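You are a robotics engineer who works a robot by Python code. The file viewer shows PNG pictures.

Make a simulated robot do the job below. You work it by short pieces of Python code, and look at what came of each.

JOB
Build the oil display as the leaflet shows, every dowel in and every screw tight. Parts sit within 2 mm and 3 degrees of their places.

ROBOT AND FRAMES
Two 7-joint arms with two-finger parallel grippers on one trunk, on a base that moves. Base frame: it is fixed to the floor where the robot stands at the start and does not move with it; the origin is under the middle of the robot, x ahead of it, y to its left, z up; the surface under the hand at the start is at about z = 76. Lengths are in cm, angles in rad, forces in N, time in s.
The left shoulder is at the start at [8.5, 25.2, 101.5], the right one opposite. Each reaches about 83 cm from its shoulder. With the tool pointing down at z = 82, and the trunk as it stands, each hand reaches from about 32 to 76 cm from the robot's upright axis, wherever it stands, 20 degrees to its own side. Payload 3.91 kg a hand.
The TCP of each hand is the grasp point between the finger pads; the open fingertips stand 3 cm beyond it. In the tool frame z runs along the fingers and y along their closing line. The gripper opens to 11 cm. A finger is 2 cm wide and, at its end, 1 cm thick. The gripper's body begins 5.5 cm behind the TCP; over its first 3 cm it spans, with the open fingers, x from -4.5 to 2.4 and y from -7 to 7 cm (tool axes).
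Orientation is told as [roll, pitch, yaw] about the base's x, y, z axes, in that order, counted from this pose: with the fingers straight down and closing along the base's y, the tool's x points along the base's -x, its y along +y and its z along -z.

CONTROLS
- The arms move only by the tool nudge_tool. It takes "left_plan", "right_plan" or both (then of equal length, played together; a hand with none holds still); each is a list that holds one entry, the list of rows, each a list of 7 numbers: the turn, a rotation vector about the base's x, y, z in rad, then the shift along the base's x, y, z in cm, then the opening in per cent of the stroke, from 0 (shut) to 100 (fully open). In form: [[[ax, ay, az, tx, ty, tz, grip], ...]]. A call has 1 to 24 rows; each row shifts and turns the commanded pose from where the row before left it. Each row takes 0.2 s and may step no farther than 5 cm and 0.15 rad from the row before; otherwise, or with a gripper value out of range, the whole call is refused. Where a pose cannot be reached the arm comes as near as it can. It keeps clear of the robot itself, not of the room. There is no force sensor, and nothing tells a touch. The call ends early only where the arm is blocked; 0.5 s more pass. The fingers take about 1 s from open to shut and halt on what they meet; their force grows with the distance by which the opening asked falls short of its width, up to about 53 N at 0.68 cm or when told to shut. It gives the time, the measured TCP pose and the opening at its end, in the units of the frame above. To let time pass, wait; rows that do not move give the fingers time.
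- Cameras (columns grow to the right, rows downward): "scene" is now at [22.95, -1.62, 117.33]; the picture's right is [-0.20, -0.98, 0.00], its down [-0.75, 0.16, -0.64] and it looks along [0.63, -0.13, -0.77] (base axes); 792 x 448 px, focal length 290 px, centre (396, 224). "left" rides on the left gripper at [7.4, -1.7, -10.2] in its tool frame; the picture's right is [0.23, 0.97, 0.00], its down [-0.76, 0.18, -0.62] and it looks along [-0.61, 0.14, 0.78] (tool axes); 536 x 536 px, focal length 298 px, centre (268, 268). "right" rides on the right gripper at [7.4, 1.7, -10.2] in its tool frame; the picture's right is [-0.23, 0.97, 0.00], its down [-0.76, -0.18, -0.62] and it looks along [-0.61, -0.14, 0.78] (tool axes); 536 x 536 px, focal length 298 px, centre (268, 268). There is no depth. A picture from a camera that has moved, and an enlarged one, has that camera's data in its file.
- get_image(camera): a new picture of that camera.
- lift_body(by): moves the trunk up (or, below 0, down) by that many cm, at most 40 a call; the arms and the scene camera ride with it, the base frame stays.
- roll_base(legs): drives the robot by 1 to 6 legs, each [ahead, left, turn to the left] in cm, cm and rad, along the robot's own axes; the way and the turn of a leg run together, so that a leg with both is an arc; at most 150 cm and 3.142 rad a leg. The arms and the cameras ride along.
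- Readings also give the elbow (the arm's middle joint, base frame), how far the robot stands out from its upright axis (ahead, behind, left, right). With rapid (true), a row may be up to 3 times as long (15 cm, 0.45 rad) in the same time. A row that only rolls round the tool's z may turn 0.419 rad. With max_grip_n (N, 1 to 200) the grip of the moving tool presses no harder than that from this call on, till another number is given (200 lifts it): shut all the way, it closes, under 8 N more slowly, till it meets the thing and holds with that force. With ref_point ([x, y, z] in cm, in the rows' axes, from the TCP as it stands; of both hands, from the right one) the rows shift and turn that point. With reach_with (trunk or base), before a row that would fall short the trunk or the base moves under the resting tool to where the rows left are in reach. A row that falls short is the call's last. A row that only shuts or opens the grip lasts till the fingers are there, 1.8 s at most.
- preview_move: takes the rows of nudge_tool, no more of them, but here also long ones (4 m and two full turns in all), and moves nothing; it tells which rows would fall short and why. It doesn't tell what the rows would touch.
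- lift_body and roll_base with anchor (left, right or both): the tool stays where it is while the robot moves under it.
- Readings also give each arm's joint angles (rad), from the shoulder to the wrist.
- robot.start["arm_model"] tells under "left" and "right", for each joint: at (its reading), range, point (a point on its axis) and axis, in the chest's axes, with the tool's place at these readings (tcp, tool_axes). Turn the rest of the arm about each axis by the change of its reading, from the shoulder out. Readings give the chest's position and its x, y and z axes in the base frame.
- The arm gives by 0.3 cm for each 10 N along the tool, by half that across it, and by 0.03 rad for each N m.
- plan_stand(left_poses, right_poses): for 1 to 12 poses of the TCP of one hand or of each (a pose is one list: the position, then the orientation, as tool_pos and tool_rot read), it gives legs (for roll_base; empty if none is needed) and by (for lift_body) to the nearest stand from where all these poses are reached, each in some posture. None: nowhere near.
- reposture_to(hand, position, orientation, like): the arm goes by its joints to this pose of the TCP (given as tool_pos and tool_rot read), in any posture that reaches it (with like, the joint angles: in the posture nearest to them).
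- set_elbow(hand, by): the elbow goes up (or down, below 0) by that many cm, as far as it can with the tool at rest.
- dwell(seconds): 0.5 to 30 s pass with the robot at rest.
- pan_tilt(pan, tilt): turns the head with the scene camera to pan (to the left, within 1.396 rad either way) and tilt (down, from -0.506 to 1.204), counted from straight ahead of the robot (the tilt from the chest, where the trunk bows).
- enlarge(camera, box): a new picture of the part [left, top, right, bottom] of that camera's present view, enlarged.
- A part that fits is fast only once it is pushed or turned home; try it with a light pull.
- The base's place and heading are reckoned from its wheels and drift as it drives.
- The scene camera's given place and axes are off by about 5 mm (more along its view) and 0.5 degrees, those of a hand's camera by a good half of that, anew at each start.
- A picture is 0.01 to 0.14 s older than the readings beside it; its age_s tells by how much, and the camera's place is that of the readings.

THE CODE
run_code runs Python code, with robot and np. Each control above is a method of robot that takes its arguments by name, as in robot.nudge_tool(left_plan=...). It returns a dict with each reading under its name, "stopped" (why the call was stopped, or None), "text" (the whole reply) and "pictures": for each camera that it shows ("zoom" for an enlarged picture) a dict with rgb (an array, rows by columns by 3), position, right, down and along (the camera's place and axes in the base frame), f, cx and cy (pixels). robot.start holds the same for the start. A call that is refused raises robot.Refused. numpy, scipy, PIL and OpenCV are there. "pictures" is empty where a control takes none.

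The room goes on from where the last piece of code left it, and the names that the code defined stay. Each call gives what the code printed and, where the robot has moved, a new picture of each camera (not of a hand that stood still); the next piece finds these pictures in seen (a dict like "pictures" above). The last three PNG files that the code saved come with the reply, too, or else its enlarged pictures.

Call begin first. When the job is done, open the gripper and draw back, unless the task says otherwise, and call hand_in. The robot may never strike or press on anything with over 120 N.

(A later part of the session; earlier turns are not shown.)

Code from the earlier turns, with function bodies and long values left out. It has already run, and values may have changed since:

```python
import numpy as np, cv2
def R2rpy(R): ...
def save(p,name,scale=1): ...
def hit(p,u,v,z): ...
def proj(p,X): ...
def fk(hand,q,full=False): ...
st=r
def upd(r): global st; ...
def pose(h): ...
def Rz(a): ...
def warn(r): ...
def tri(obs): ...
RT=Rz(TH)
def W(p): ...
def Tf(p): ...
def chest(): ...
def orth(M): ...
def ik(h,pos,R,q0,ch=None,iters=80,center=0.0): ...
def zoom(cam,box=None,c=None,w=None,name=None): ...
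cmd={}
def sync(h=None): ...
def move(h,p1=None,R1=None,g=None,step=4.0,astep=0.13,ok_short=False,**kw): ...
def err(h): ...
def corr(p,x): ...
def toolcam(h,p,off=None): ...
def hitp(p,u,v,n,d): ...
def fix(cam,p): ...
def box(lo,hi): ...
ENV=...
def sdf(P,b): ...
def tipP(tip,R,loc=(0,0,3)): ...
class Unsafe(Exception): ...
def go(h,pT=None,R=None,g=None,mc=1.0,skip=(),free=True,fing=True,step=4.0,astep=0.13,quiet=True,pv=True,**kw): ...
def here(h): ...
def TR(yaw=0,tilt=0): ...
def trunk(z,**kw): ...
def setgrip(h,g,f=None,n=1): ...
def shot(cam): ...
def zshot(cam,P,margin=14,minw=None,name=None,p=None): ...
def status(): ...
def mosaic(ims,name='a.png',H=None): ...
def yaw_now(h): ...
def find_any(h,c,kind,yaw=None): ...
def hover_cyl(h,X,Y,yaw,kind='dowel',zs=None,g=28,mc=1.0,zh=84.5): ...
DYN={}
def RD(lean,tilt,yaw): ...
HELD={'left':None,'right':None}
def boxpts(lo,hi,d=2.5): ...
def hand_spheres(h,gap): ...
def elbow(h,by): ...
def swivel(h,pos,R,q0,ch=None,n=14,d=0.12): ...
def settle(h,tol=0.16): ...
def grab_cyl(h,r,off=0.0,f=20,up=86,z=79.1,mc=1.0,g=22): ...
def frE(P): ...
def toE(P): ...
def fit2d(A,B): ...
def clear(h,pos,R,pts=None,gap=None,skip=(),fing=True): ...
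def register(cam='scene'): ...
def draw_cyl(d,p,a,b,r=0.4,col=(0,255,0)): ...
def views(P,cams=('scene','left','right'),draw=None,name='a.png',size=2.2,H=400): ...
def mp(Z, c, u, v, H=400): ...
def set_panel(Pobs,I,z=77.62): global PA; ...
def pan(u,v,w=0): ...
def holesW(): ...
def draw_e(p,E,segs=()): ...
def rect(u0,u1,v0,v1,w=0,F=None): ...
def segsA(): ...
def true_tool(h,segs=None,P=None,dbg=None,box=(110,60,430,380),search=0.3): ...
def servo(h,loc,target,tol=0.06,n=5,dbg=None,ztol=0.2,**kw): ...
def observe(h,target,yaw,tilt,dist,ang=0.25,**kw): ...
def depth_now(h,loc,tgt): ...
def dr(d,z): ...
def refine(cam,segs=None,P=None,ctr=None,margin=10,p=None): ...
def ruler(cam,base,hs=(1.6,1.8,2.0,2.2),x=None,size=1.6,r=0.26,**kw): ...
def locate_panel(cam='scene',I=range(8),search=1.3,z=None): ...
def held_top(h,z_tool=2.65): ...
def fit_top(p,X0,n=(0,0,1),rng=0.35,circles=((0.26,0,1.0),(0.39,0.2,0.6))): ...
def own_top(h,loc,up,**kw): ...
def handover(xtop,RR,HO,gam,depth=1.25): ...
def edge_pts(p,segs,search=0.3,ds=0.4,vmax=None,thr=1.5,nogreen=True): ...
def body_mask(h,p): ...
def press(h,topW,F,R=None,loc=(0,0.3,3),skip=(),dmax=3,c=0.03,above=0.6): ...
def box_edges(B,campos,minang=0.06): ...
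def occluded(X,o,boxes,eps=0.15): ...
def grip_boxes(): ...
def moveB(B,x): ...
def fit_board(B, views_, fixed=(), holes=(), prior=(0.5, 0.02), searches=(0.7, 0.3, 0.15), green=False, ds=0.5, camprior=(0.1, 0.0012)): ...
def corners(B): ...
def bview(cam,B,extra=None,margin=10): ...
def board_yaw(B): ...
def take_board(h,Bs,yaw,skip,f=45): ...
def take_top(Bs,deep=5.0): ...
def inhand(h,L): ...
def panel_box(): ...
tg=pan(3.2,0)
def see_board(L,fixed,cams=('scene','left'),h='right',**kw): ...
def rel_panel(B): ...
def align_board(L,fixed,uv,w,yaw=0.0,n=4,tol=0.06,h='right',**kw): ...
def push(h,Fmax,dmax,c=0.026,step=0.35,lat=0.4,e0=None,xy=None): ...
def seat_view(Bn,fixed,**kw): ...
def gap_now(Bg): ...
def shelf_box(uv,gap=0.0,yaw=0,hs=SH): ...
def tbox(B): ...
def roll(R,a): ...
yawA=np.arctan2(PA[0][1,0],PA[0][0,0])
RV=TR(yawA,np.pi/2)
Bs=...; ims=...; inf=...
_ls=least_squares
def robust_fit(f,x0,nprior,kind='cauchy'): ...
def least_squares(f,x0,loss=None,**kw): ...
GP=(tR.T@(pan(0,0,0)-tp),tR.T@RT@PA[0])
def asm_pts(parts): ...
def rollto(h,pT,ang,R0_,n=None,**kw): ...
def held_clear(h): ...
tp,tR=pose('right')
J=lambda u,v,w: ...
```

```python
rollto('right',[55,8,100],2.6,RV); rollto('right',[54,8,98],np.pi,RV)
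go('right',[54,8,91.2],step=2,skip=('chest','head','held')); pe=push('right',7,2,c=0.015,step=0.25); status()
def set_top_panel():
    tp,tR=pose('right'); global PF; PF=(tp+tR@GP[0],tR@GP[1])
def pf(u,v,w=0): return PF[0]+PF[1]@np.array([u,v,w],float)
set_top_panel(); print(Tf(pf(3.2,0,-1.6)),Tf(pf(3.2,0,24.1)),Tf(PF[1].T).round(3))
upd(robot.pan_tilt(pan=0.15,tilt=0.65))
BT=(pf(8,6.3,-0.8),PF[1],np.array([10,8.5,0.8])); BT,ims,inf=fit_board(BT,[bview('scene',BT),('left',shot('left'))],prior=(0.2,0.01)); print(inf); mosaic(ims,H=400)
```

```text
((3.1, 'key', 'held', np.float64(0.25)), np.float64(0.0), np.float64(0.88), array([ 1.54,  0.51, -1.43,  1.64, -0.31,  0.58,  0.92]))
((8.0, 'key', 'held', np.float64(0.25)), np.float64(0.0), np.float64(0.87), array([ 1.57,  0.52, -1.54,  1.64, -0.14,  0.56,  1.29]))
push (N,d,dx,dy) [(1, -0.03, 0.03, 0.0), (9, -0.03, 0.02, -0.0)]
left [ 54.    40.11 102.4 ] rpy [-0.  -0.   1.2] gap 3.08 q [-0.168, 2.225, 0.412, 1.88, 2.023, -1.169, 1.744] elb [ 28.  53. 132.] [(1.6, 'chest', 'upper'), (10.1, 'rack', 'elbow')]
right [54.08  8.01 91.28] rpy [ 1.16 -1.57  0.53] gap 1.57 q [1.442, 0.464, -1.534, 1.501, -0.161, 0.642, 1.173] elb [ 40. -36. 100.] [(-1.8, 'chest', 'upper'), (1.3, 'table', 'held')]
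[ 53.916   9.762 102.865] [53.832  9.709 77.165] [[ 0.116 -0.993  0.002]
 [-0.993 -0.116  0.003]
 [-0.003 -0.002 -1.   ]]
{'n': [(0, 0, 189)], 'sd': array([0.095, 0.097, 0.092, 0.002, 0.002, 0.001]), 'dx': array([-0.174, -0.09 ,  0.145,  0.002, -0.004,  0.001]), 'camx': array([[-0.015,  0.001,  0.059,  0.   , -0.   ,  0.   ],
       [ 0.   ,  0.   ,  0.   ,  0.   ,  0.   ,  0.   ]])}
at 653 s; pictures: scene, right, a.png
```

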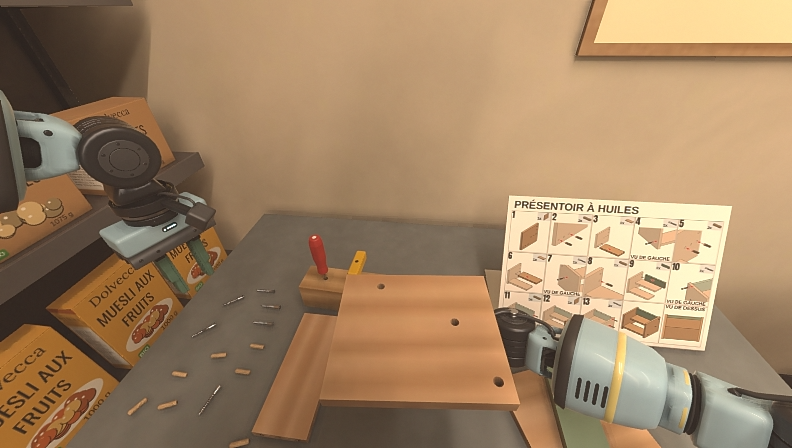

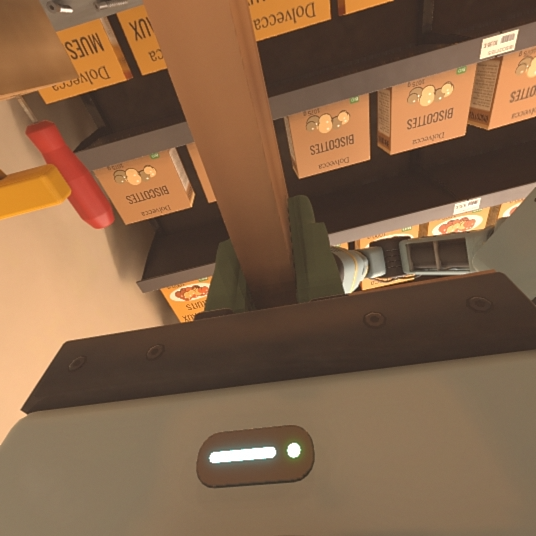

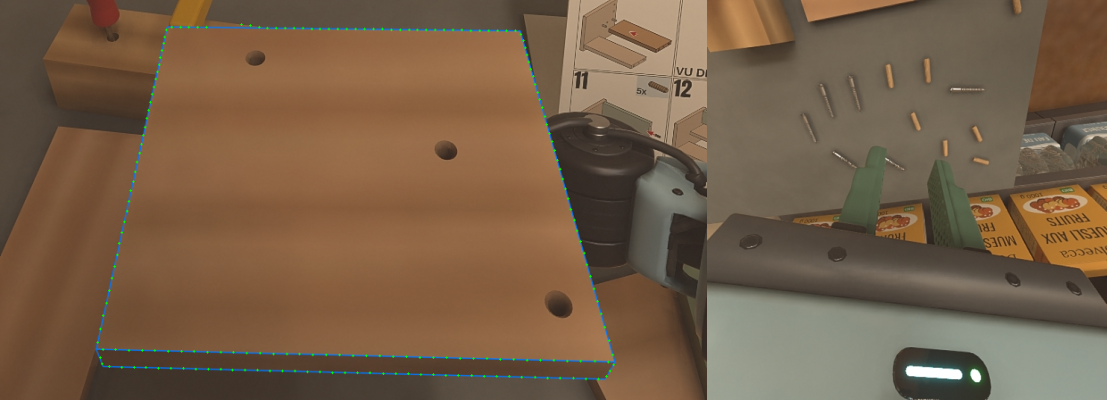

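```python
DYN.clear()
for z_ in(90.6,90.2,89.95): move('right',W([54,8,z_]),step=0.3); print(err('right'))
set_top_panel(); BT=(pf(8,6.3,-0.8),PF[1],np.array([10,8.5,0.8])); BT,ims,inf=fit_board(BT,[bview('scene',BT)],prior=(0.2,0.01)); print(inf['dx'],Tf(BT[0]))
def set_PF(BT): global PF; PF=(BT[0]-BT[1]@[8,6.3,-0.8],BT[1])
set_PF(BT); DYN['A']=tbox(BT); DYN['s1']=tbox((pf(3.2,0,12),PF[1],np.array([4.8,.8,12])))
c=frE([62.6,39.4,0]); r,d=hover_cyl('left',c[0],c[1],1.57,'screw',zs=95,g=24); status(); assert r['score']>0.22 and abs(r['ang']-1.57)<0.4
grab_cyl('left',r,off=-1.2,up=88,z=79.15,f=30,g=20); mosaic([d,held_top('left')],H=400)
```

```text
(array([-0.14,  0.07,  0.  ]), array([-0.002,  0.004, -0.004]))
(array([-0.05,  0.04,  0.08]), array([-0.002,  0.003, -0.003]))
(array([0.01, 0.16, 0.12]), array([ 0.   ,  0.   , -0.003]))
[-0.093 -0.108  0.244  0.001 -0.002 -0.   ] [ 48.028   4.272 101.106]
{'c': array([62.13, 40.33, 76.4 ]), 'ang': np.float64(1.58), 'score': np.float64(0.36), 'yaw': np.float64(1.58)}
left [61.97 39.99 84.58] rpy [ 0.   -0.    1.57] gap 2.67 q [-0.791, 2.4, 0.576, 1.477, 1.984, -0.883, 2.026] elb [ 39.  48. 122.] [(4.7, 'red', 'cam'), (7.4, 'block', 'finger')]
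right [54.11  8.06 90.1 ] rpy [ 1.47 -1.57  0.21] gap 1.57 q [1.431, 0.454, -1.529, 1.48, -0.164, 0.654, 1.159] elb [ 40. -35.  99.] [(-0.2, 'A', 'held'), (-0.2, 's1', 'held')]
gap 0.55 0.57
at 662 s; pictures: scene, right, left, a.png
```

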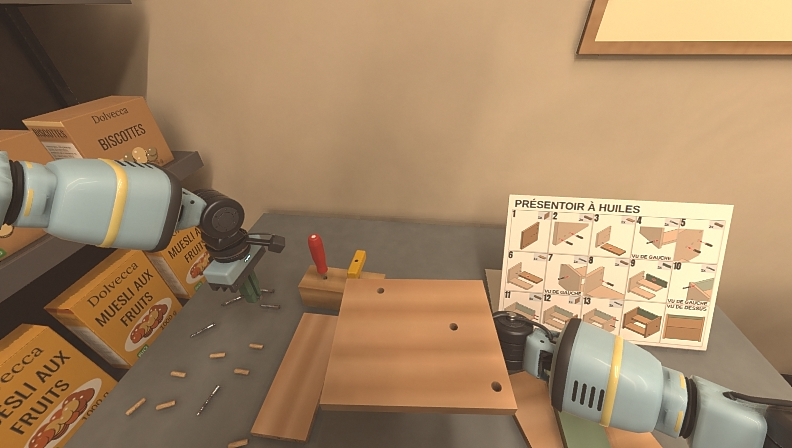

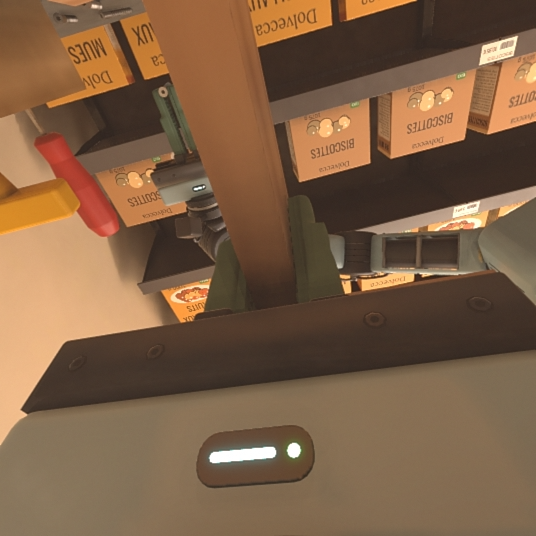

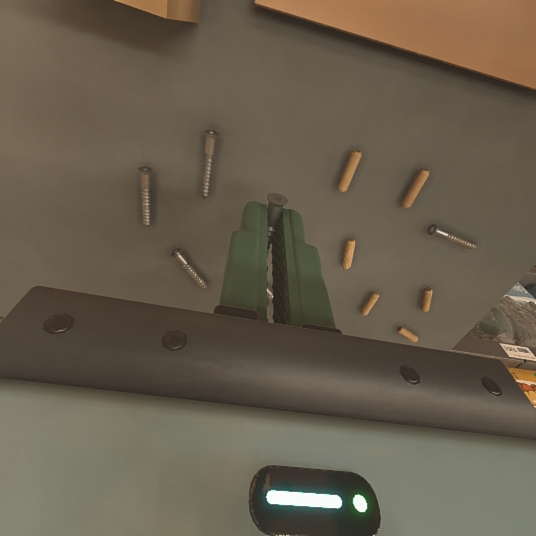

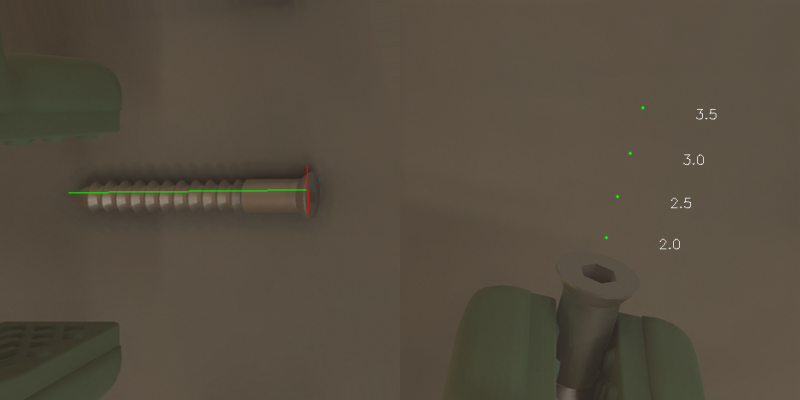

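```python
RS=TR(1.57,np.pi/2)
go('left',[56,38,98],TR(1.57,0.6),quiet=False); go('left',[54,27,94],TR(1.57,1.75),quiet=False); status()
zj=zshot('left',[pf(-2,-2.2,-1.6),pf(-2,2.2,2)],margin=6)
ltip=np.array([-3.45,0,2.68]); tg=pf(3.2,0,-1.6)
go('left',[54,25,107],RS,quiet=False); go('left',Tf(tipP(tg+[0,0,1.0],RS,ltip)),quiet=False); settle('left'); status()
def dr(d,z):
    tp,tR=pose('left'); u,v=proj(z,tp+tR@ltip); cv2.circle(d,(int(u),int(v)),3,(0,255,0),-1); u,v=proj(z,tg); cv2.circle(d,(int(u),int(v)),3,(255,255,0),-1)
Z=views(tg+[0,0,1],cams=('scene','left'),draw=dr,size=2.2,H=448); save(zj,'b.png')
```

```text
((5.8, 'rack', 'elbow', np.float64(1.0)), np.float64(0.0), np.float64(0.48), array([-0.57,  1.96,  0.77,  1.66,  2.38, -1.13,  1.72]))
((5.2, 'rack', 'elbow', np.float64(0.5)), np.float64(22.38), np.float64(0.0), array([-1.15,  2.02,  1.33,  1.47,  2.86, -1.25,  0.91]))
Traceback (most recent call last):
  File "code119", line 3, in <module>
    go('left',[56,38,98],TR(1.57,0.6),quiet=False); go('left',[54,27,94],TR(1.57,1.75),quiet=False); status()
                                                    ~~^^^^^^^^^^^^^^^^^^^^^^^^^^^^^^^^^^^^^^^^^^^^^
  File "code36", line 23, in go
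    if 'every' not in t: raise Unsafe(t)
                         ^^^^^^^^^^^^^^^
Unsafe: left hand would fall short: row 1 (row 1: joint 1, 5 at its end (1 is at the shoulder); short by 5.9 cm and 0.576 rad; another posture of the arm reaches the last pose; with reach_with the robot looks for a place from which the rows are in reach)
at 664 s; pictures: scene, right, left
```

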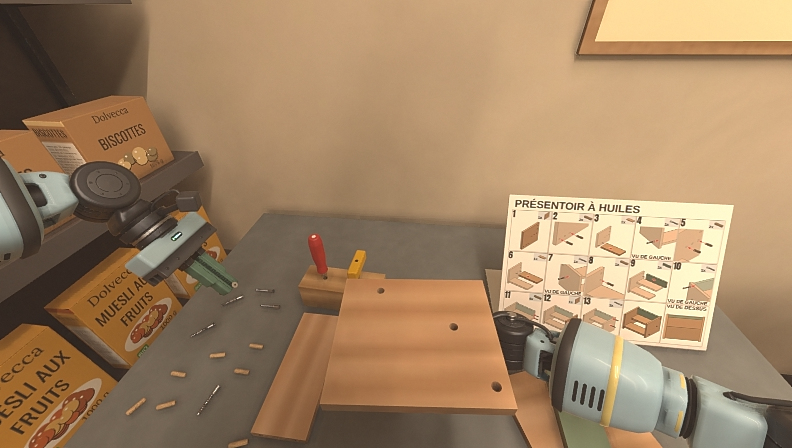

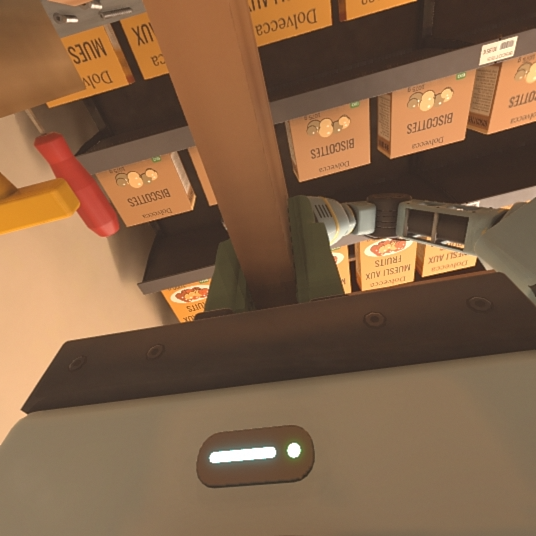

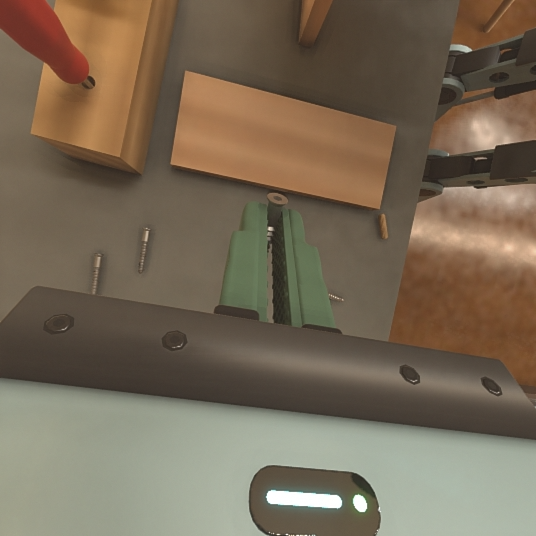

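```python
go('left',[56,26,106],TR(1.57,0.7),quiet=False)
p,R=cmd['left']
for q,e,m,pts in swivel('left',p,R,st['left_joint angles'],n=22,d=0.2)[::3]: print(q.round(2),Tf(pts[3]).round(0),clear('left',p,R,pts,gap=.6)[0])
status()
```

```text
((6.2, 'rack', 'elbow', np.float64(0.2)), np.float64(0.0), np.float64(0.36), array([-0.49,  2.11,  0.86,  1.82,  2.5 , -1.01,  1.97]))
[-1.12  2.02  1.69  1.83  2.15 -1.25  2.22] [ 31.  56. 116.] (7.1, 'rack', 'elbow')
[-0.78  2.03  1.26  1.83  2.31 -1.13  2.12] [ 30.  55. 121.] (7.3, 'rack', 'elbow')
[-0.47  2.12  0.84  1.83  2.51 -1.    1.96] [ 30.  54. 126.] (8.4, 'A', 'finger')
[-0.26  2.28  0.49  1.83  2.81 -0.9   1.72] [ 30.  51. 132.] (8.4, 'A', 'finger')
left [ 55.97  25.86 106.05] rpy [-0.    0.69  1.57] gap 0.57 q [-0.471, 2.121, 0.841, 1.827, 2.508, -0.998, 1.965] elb [ 30.  54. 126.] [(8.3, 'A', 'finger'), (8.7, 'rack', 'elbow')]
right [54.08  8.05 90.1 ] rpy [-1.69 -1.57 -2.9 ] gap 1.57 q [1.431, 0.454, -1.529, 1.478, -0.164, 0.654, 1.157] elb [ 40. -35.  99.] [(-0.2, 'A', 'held'), (-0.2, 's1', 'held')]
at 665 s; pictures: scene, right, left
```

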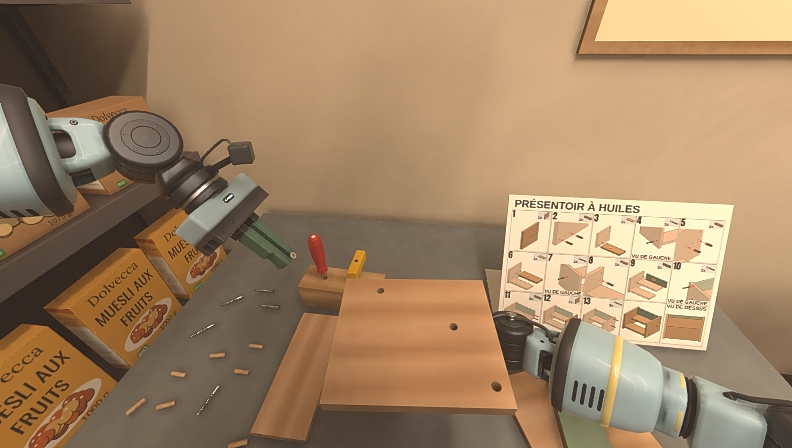

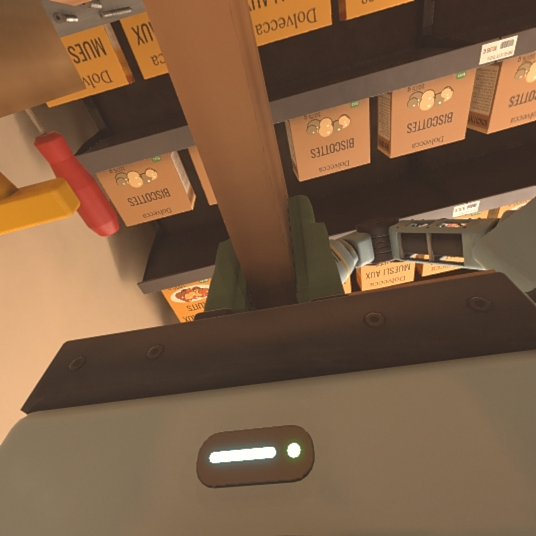

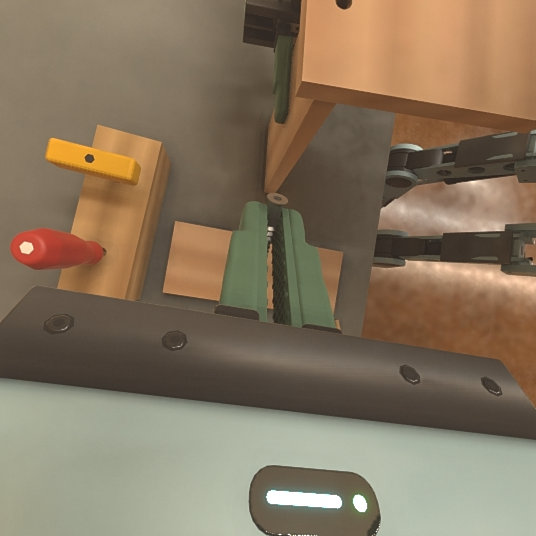

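```python
def safe_repost(h,pT,R,like,mc=2.0,center=0.3):
    q1,e,m,pts=ik(h,W(pT),R,like,center=center); assert e<0.1,(e,q1)
    q0=np.array(st[h+'_joint angles']); cp,C=chest(); C=orth(C); worst=(99,)
    for t in np.linspace(0,1,25):
        p,Rc,pt,_=fk(h,q0+(q1-q0)*t,True); c=clear(h,cp+C@p,C@Rc,cp+pt@C.T,gap=st[h+'_finger_gap'])[0]
        if c[0]<worst[0]: worst=c+(round(t,2),Tf(cp+C@p).round(0))
    print('repost',q1.round(2),round(m,2),worst)
    if worst[0]<mc: raise Unsafe('repost')
    r=upd(robot.reposture_to(hand=h,position=[float(x) for x in W(pT)],orientation=[float(x) for x in R2rpy(R)],like=[float(x) for x in q1])); warn(r); sync(h); print(st[h+'_joint angles'])
go('left',[54,28,112],TR(1.57,0.7))
safe_repost('left',[54,28,110],TR(1.57,1.1),[1.3,0.8,-0.7,1.8,2.1,-1.1,2.1]); print(st['left_finger_gap'])
go('left',[54,27,94],TR(1.57,1.75),quiet=False)
zj=zshot('left',[pf(-2,-2.2,-1.6),pf(-2,2.2,2)],margin=6)
ltip=np.array([-3.45,0,2.68]); tg=pf(3.2,0,-1.6)
go('left',[54,25,107],RS,quiet=False); go('left',Tf(tipP(tg+[0,0,1.0],RS,ltip)),quiet=False); settle('left'); status()
def dr(d,z):
    tp,tR=pose('left'); u,v=proj(z,tp+tR@ltip); cv2.circle(d,(int(u),int(v)),3,(0,255,0),-1); u,v=proj(z,tg); cv2.circle(d,(int(u),int(v)),3,(255,255,0),-1)
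Z=views(tg+[0,0,1],cams=('scene','left'),draw=dr,size=2.2,H=448); save(zj,'b.png')
```

```text
repost [ 1.25  1.09 -0.51  1.81  2.26 -1.37  2.18] 0.61 (2.3, 'rack', 'elbow', np.float64(0.5), array([ 51.,  41., 111.]))
[1.262, 1.103, -0.538, 1.812, 2.265, -1.358, 2.169]
0.57
((6.7, 'rack', 'elbow', np.float64(0.17)), np.float64(0.0), np.float64(0.24), array([ 0.74,  0.81, -0.42,  1.48,  2.62, -1.37,  1.47]))
((7.3, 'A', 'finger', np.float64(0.8)), np.float64(0.0), np.float64(0.38), array([ 0.89,  0.92, -0.32,  1.79,  2.48, -1.2 ,  1.91]))
((2.8, 'A', 'body', np.float64(1.0)), np.float64(0.0), np.float64(0.59), array([ 1.01,  0.74, -0.54,  1.93,  2.24, -0.94,  2.07]))
left [ 53.74  12.49 106.35] rpy [-2.66  1.57 -1.09] gap 0.57 q [1.0, 0.733, -0.534, 1.923, 2.236, -0.948, 2.065] elb [30. 48. 96.] [(2.8, 'A', 'body'), (3.7, 's1', 'body')]
right [54.06  8.07 90.09] rpy [-0.89 -1.57  2.58] gap 1.57 q [1.422, 0.449, -1.532, 1.466, -0.157, 0.661, 1.145] elb [ 40. -35.  99.] [(-0.3, 'A', 'held'), (-0.2, 's1', 'held')]
at 674 s; pictures: scene, right, left, a.png, b.png
```

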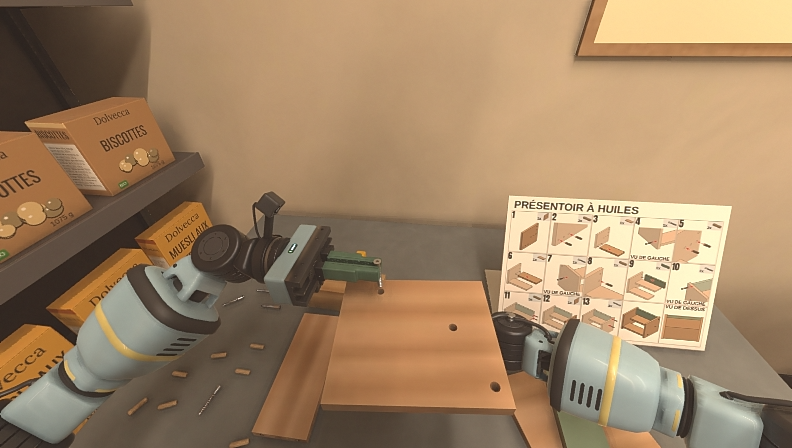

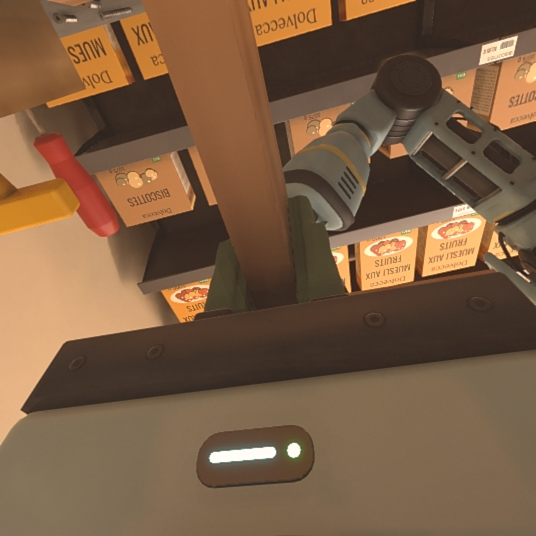

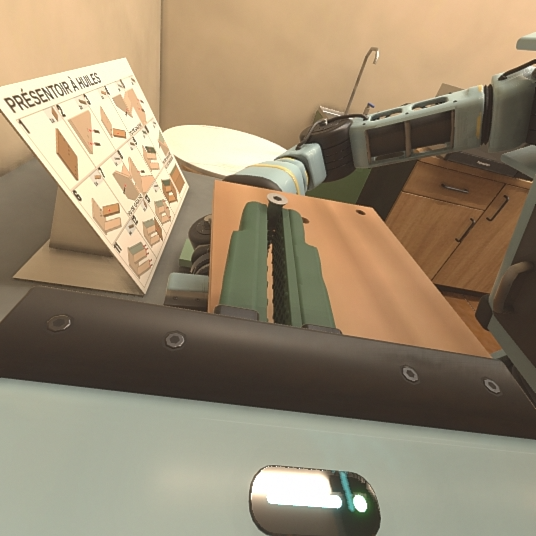

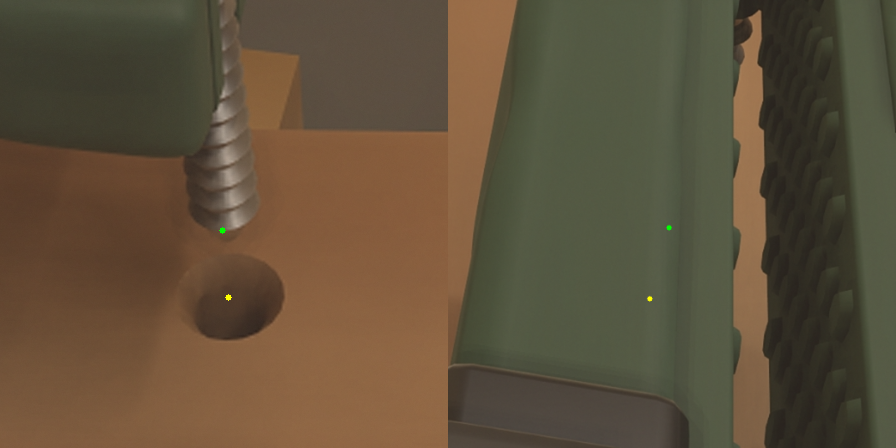

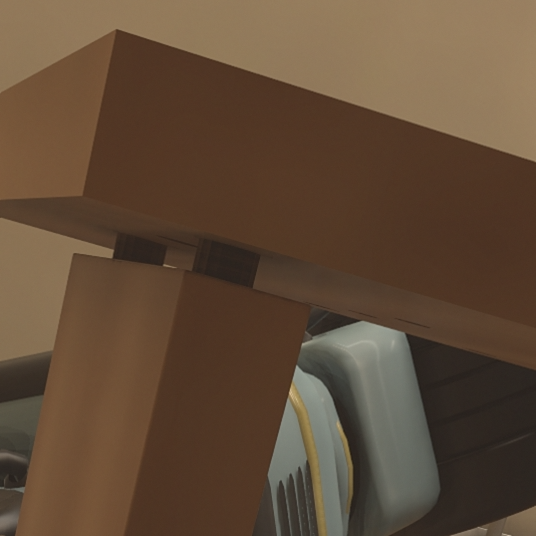

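```python
move('left',cmd['left'][0]+W([0,0.08,0]))
for dz in(1.0,0.7,0.7,0.6):
    move('left',cmd['left'][0]-[0,0,dz],step=0.3); print(err('left'))
    if err('left')[0][2]>0.35: raise Unsafe('blocked')
setgrip('left',10); setgrip('left',20); go('left',here('left')+[0,3,0.5],skip=('fA',),step=1); go('left',here('left')+[0,2,2],g=40,skip=('fA',))
Z=views(tg+[0,0,1.3],cams=('scene','left'),draw=lambda d,z:draw_cyl(d,z,tg,tg+[0,0,2.75],r=0.35),size=2.4,H=448)
```

```text
(array([-0.13,  0.  ,  0.03]), array([-0.001, -0.   , -0.003]))
(array([-0.02,  0.1 , -0.02]), array([-0.003, -0.   ,  0.   ]))
(array([0.  , 0.09, 0.13]), array([-0.007, -0.003, -0.001]))
(array([ 0.05, -0.03, -0.11]), array([-0.002, -0.   , -0.001]))
at 682 s; pictures: scene, right, left, a.png
```

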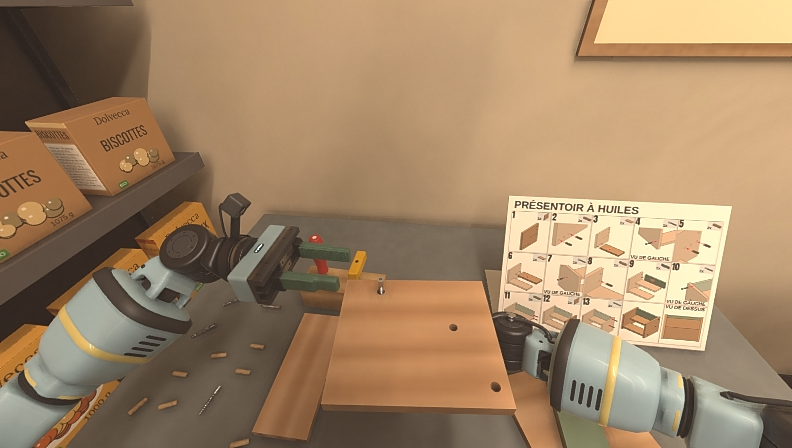

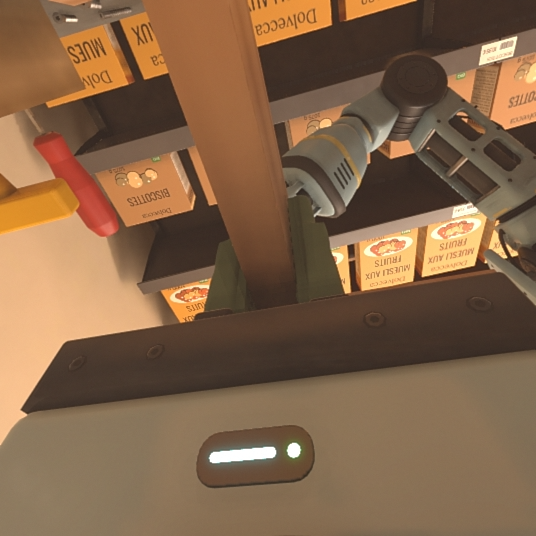

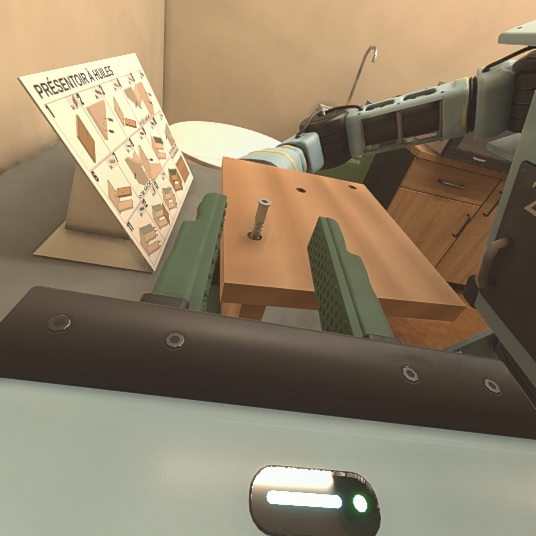

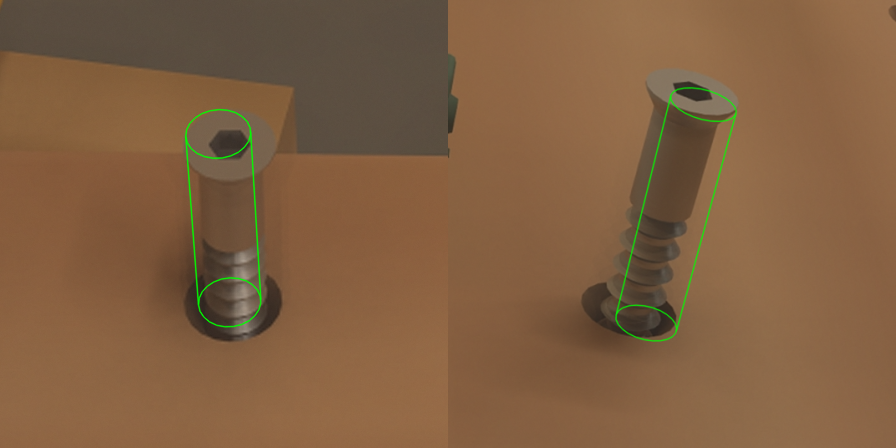

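```python
DYN['screw']=box(Tf(tg)+[-.5,-.5,0],Tf(tg)+[.5,.5,2.8])
go('left',[56,26,110],TR(1.57,0.7),quiet=False); 
kc=frE([72,17.7,90]); go('left',[66,24,108],TR(1.57,0.1),g=85,quiet=False); go('left',[kc[0],kc[1]+1,100],TR(1.57),quiet=False); status()
Z=views(W(kc)-[0,0,1.5],cams=('scene','left'),size=5.5,H=536)
```

```text
((3.5, 'A', 'finger', np.float64(0.17)), np.float64(0.0), np.float64(0.41), array([ 1.57,  0.96, -0.72,  1.8 ,  1.94, -1.6 ,  2.41]))
((8.9, 'A', 'finger', np.float64(0.6)), np.float64(0.0), np.float64(0.08), array([ 1.9 ,  0.57, -1.07,  1.37,  1.47, -1.93,  2.34]))
((6.1, 'red', 'finger', np.float64(0.75)), np.float64(0.0), np.float64(0.29), array([ 1.95,  0.36, -1.35,  1.04,  1.43, -1.72,  2.24]))
left [71.69 19.46 99.85] rpy [ 0.   -0.    1.57] gap 9.31 q [1.939, 0.361, -1.335, 1.045, 1.41, -1.73, 2.236] elb [ 46.  36. 115.] [(6.4, 'red', 'finger'), (6.8, 'key', 'finger')]
right [54.21  8.1  90.11] rpy [ 2.06 -1.57 -0.37] gap 1.57 q [1.429, 0.452, -1.532, 1.475, -0.157, 0.656, 1.15] elb [ 40. -35.  99.] [(-0.3, 's1', 'finger'), (-0.2, 'A', 'held')]
at 686 s; pictures: scene, right, left, a.png
```

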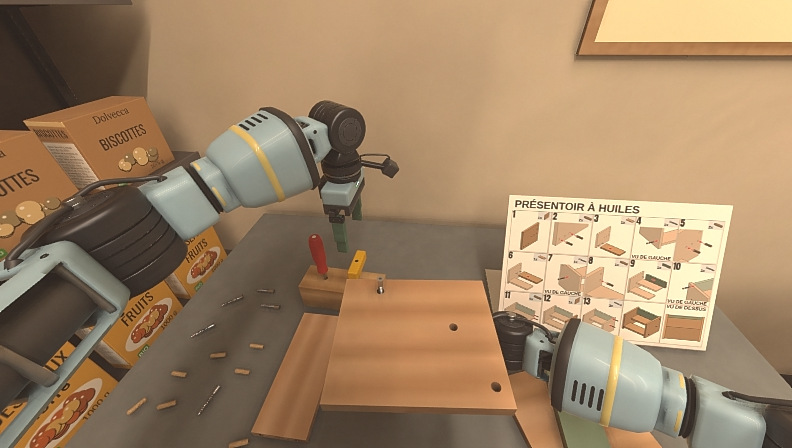

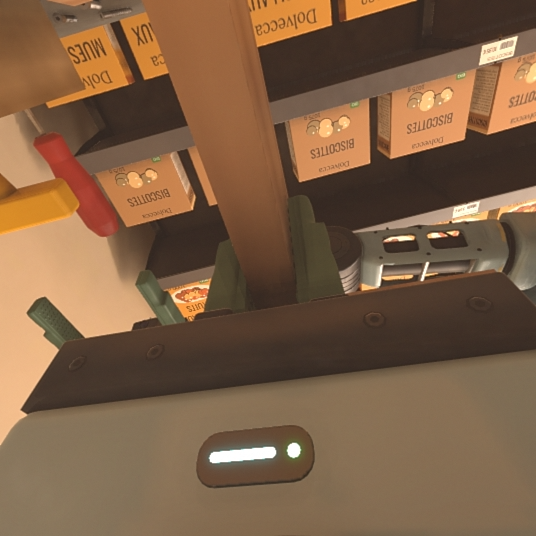

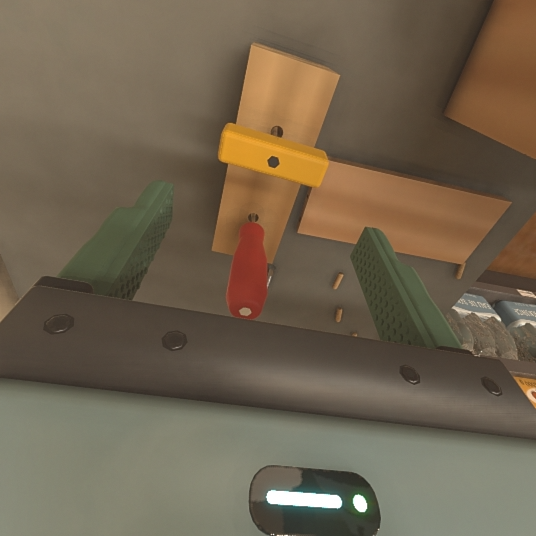

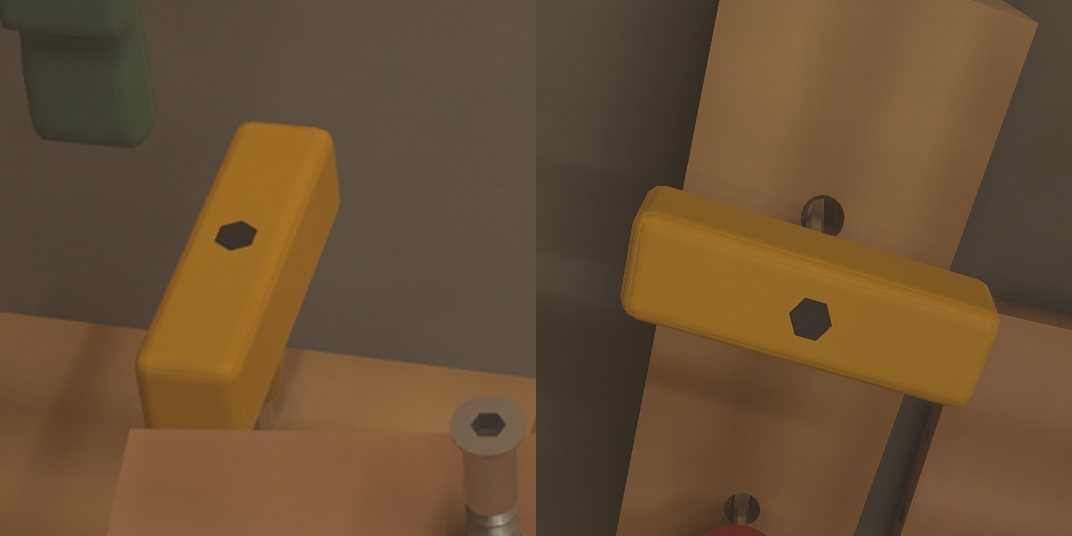

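```python
def views(P,cams=('scene','left','right'),draw=None,name='a.png',size=2.2,H=400,xs={}):
    ims=[];Z={}
    for c in cams:
        p=shot(c); uv=proj(p,P); Hh,Ww=p['rgb'].shape[:2]
        if not(0<uv[0]<Ww and 0<uv[1]<Hh): continue
        s=size*p['f']/((P-p['position'])@p['along'])
        z=fix(c,zoom(c,c=uv,w=max(2*s*Ww/Hh,20)))
        if c in xs: z=corr(z,xs[c])
        Z[c]=z; d=z['rgb'].copy()
        if draw: draw(d,z)
        if c=='scene':
            u=int(np.clip(proj(z,P)[0],224,792-224)); d=d[:,u-224:u+224]; Z['u0']=u-224
        ims.append(d)
    mosaic(ims,name,H); return Z
Z['u0']=int(np.clip(proj(Z['scene'],W(kc)-[0,0,1.5])[0],224,568))-224
X,e=tri([mp(Z,'scene',236,236,536),mp(Z,'left',274,319,536)]); print(Tf(X),e)
zl=Z['left']; a,b=Tf(hit(zl,96,316,X[2]-.25)),Tf(hit(zl,424,404,X[2]-.25)); ka=np.arctan2(*(a-b)[[1,0]]); print(a,b,ka)
print('ends',Tf(hit(zl,91,268,X[2]-.25)),Tf(hit(zl,450,362,X[2]-.25)),'hole',Tf(hit(zl,286,217,82.4)))
KH=toE(Tf(hit(zl,286,217,82.4))); KT=Tf(X); KYAW=ka+np.pi/2
tc=toolcam('left',zl); tp,tR=cmd['left']; loc=hitp(tc,274,319,tR.T@[0,0,1],X[2]-tp[2]); kt=Tf(tp+tR@loc); print(kt)
go('left',[kt[0],kt[1],kt[2]+4.5],TR(KYAW),g=80); settle('left')
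go('left',[kt[0],kt[1],kt[2]+0.6],skip=('fkey',),step=1.2,quiet=False,mc=0.8); print(setgrip('left',0,f=200),err('left'))
KG=here('left').copy(); move('left',cmd['left'][0]+[0,0,3],step=0.6); print(err('left')); move('left',cmd['left'][0]+[0,0,6],step=1.2); print(err('left'),st['left_finger_gap'])
```

```text
[71.417 19.08  89.63 ] [[-1.7, -0.5], [0.5, -2.3]]
[74.921 19.997 89.38 ] [67.813 20.218 89.38 ] -0.031103523734002287
ends [75.148 19.082 89.38 ] [67.592 19.216 89.38 ] hole [71.042 18.913 82.4  ]
[71.503 18.886 89.63 ]
((2.9, 'red', 'body', np.float64(1.0)), np.float64(0.0), np.float64(0.45), array([ 1.79,  0.35, -1.39,  1.03,  1.35, -1.56,  2.2 ]))
7.52 (array([-0.06,  0.06,  0.15]), array([ 0.002, -0.   , -0.001]))
(array([-0.01,  0.08,  0.12]), array([ 0.002, -0.   , -0.001]))
(array([ 0.06, -0.04,  0.21]), array([ 0.002, -0.001, -0.001])) 7.52
at 692 s; pictures: scene, right, left
```

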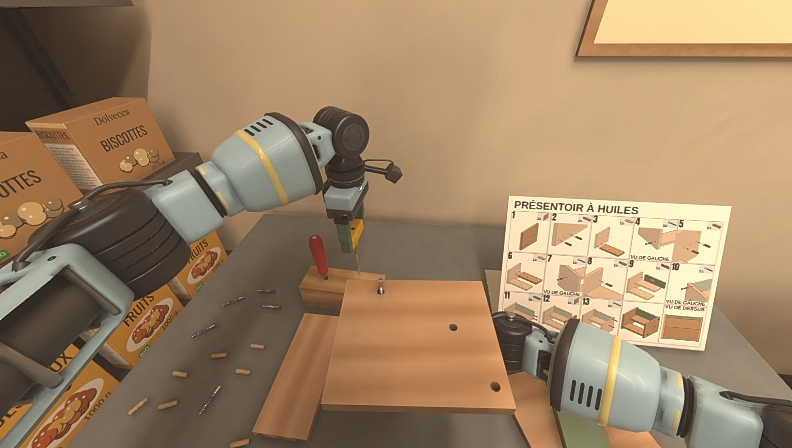

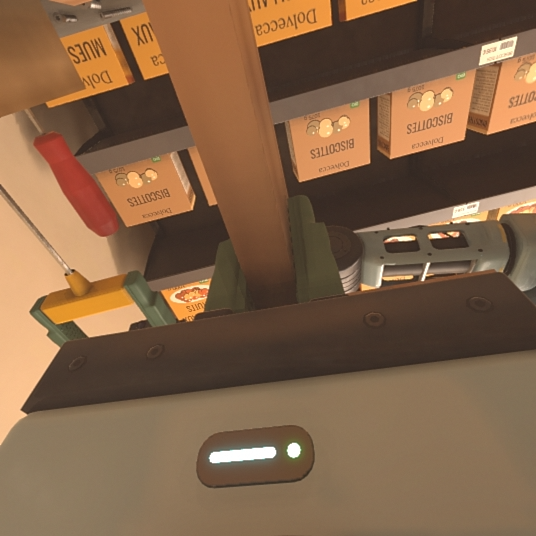

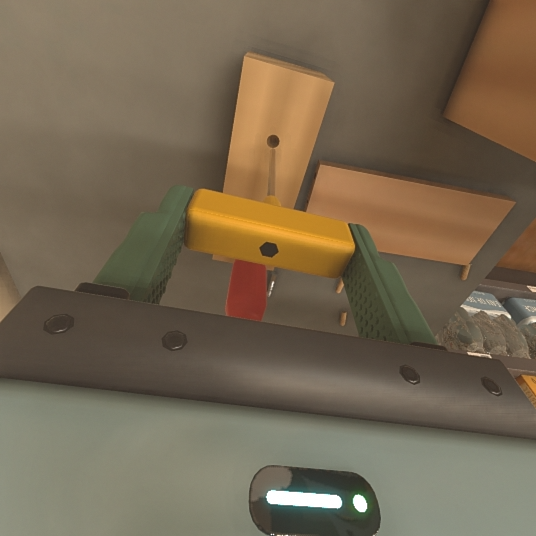

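```python
import inspect
status()
print(ENV.keys() if hasattr(ENV,'keys') else ENV)
print(DYN.keys() if hasattr(DYN,'keys') else DYN)
print(HELD.keys())
```

```text
left [71.51 18.85 99.44] rpy [-0.   -0.    1.54] gap 7.52 q [1.92, 0.356, -1.339, 1.056, 1.405, -1.716, 2.22] elb [ 46.  36. 115.] [(6.3, 'key', 'finger'), (6.8, 'red', 'finger')]
right [54.21  8.1  90.12] rpy [ 2.77 -1.57 -1.08] gap 1.57 q [1.422, 0.449, -1.534, 1.464, -0.157, 0.663, 1.145] elb [ 40. -35.  99.] [(-0.3, 's1', 'finger'), (-0.2, 'A', 'held')]
dict_keys(['table', 'wall', 'rack', 'leaf', 'foot', 'block', 'red', 'key', 'B', 'poster', 'stack', 'rail', 'gusset', 'gusset2'])
dict_keys(['A', 's1', 'screw'])
dict_keys(['left', 'right'])
at 692 s; pictures: none, as the robot has not moved
```

```python
import dis
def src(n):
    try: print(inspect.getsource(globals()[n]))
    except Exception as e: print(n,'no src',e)
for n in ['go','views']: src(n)
pL=shot('left'); pS=shot('scene'); pR=shot('right')
from PIL import Image
Image.fromarray(pL['rgb']).save('l.png'); Image.fromarray(pS['rgb']).save('s.png'); Image.fromarray(pR['rgb']).save('r.png')
```

```text
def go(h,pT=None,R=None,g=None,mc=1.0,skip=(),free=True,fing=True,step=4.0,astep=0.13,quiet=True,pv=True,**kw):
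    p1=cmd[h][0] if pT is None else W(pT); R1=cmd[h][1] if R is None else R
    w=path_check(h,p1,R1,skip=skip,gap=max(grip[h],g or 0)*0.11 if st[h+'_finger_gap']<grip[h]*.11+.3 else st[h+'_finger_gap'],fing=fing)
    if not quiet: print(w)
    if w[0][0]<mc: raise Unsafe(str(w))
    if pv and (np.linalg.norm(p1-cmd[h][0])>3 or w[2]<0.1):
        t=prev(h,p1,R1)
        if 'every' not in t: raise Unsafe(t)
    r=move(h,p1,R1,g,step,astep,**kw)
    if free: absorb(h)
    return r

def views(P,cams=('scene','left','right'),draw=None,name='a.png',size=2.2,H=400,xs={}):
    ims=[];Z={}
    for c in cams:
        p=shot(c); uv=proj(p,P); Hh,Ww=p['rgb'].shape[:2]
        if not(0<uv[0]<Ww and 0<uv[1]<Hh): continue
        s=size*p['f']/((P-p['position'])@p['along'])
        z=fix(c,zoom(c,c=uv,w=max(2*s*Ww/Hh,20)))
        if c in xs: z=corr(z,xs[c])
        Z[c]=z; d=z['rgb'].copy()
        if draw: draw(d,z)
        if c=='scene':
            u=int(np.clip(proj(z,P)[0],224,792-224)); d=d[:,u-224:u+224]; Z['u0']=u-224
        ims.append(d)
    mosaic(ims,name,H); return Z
at 692 s; pictures: l.png, s.png, r.png
```

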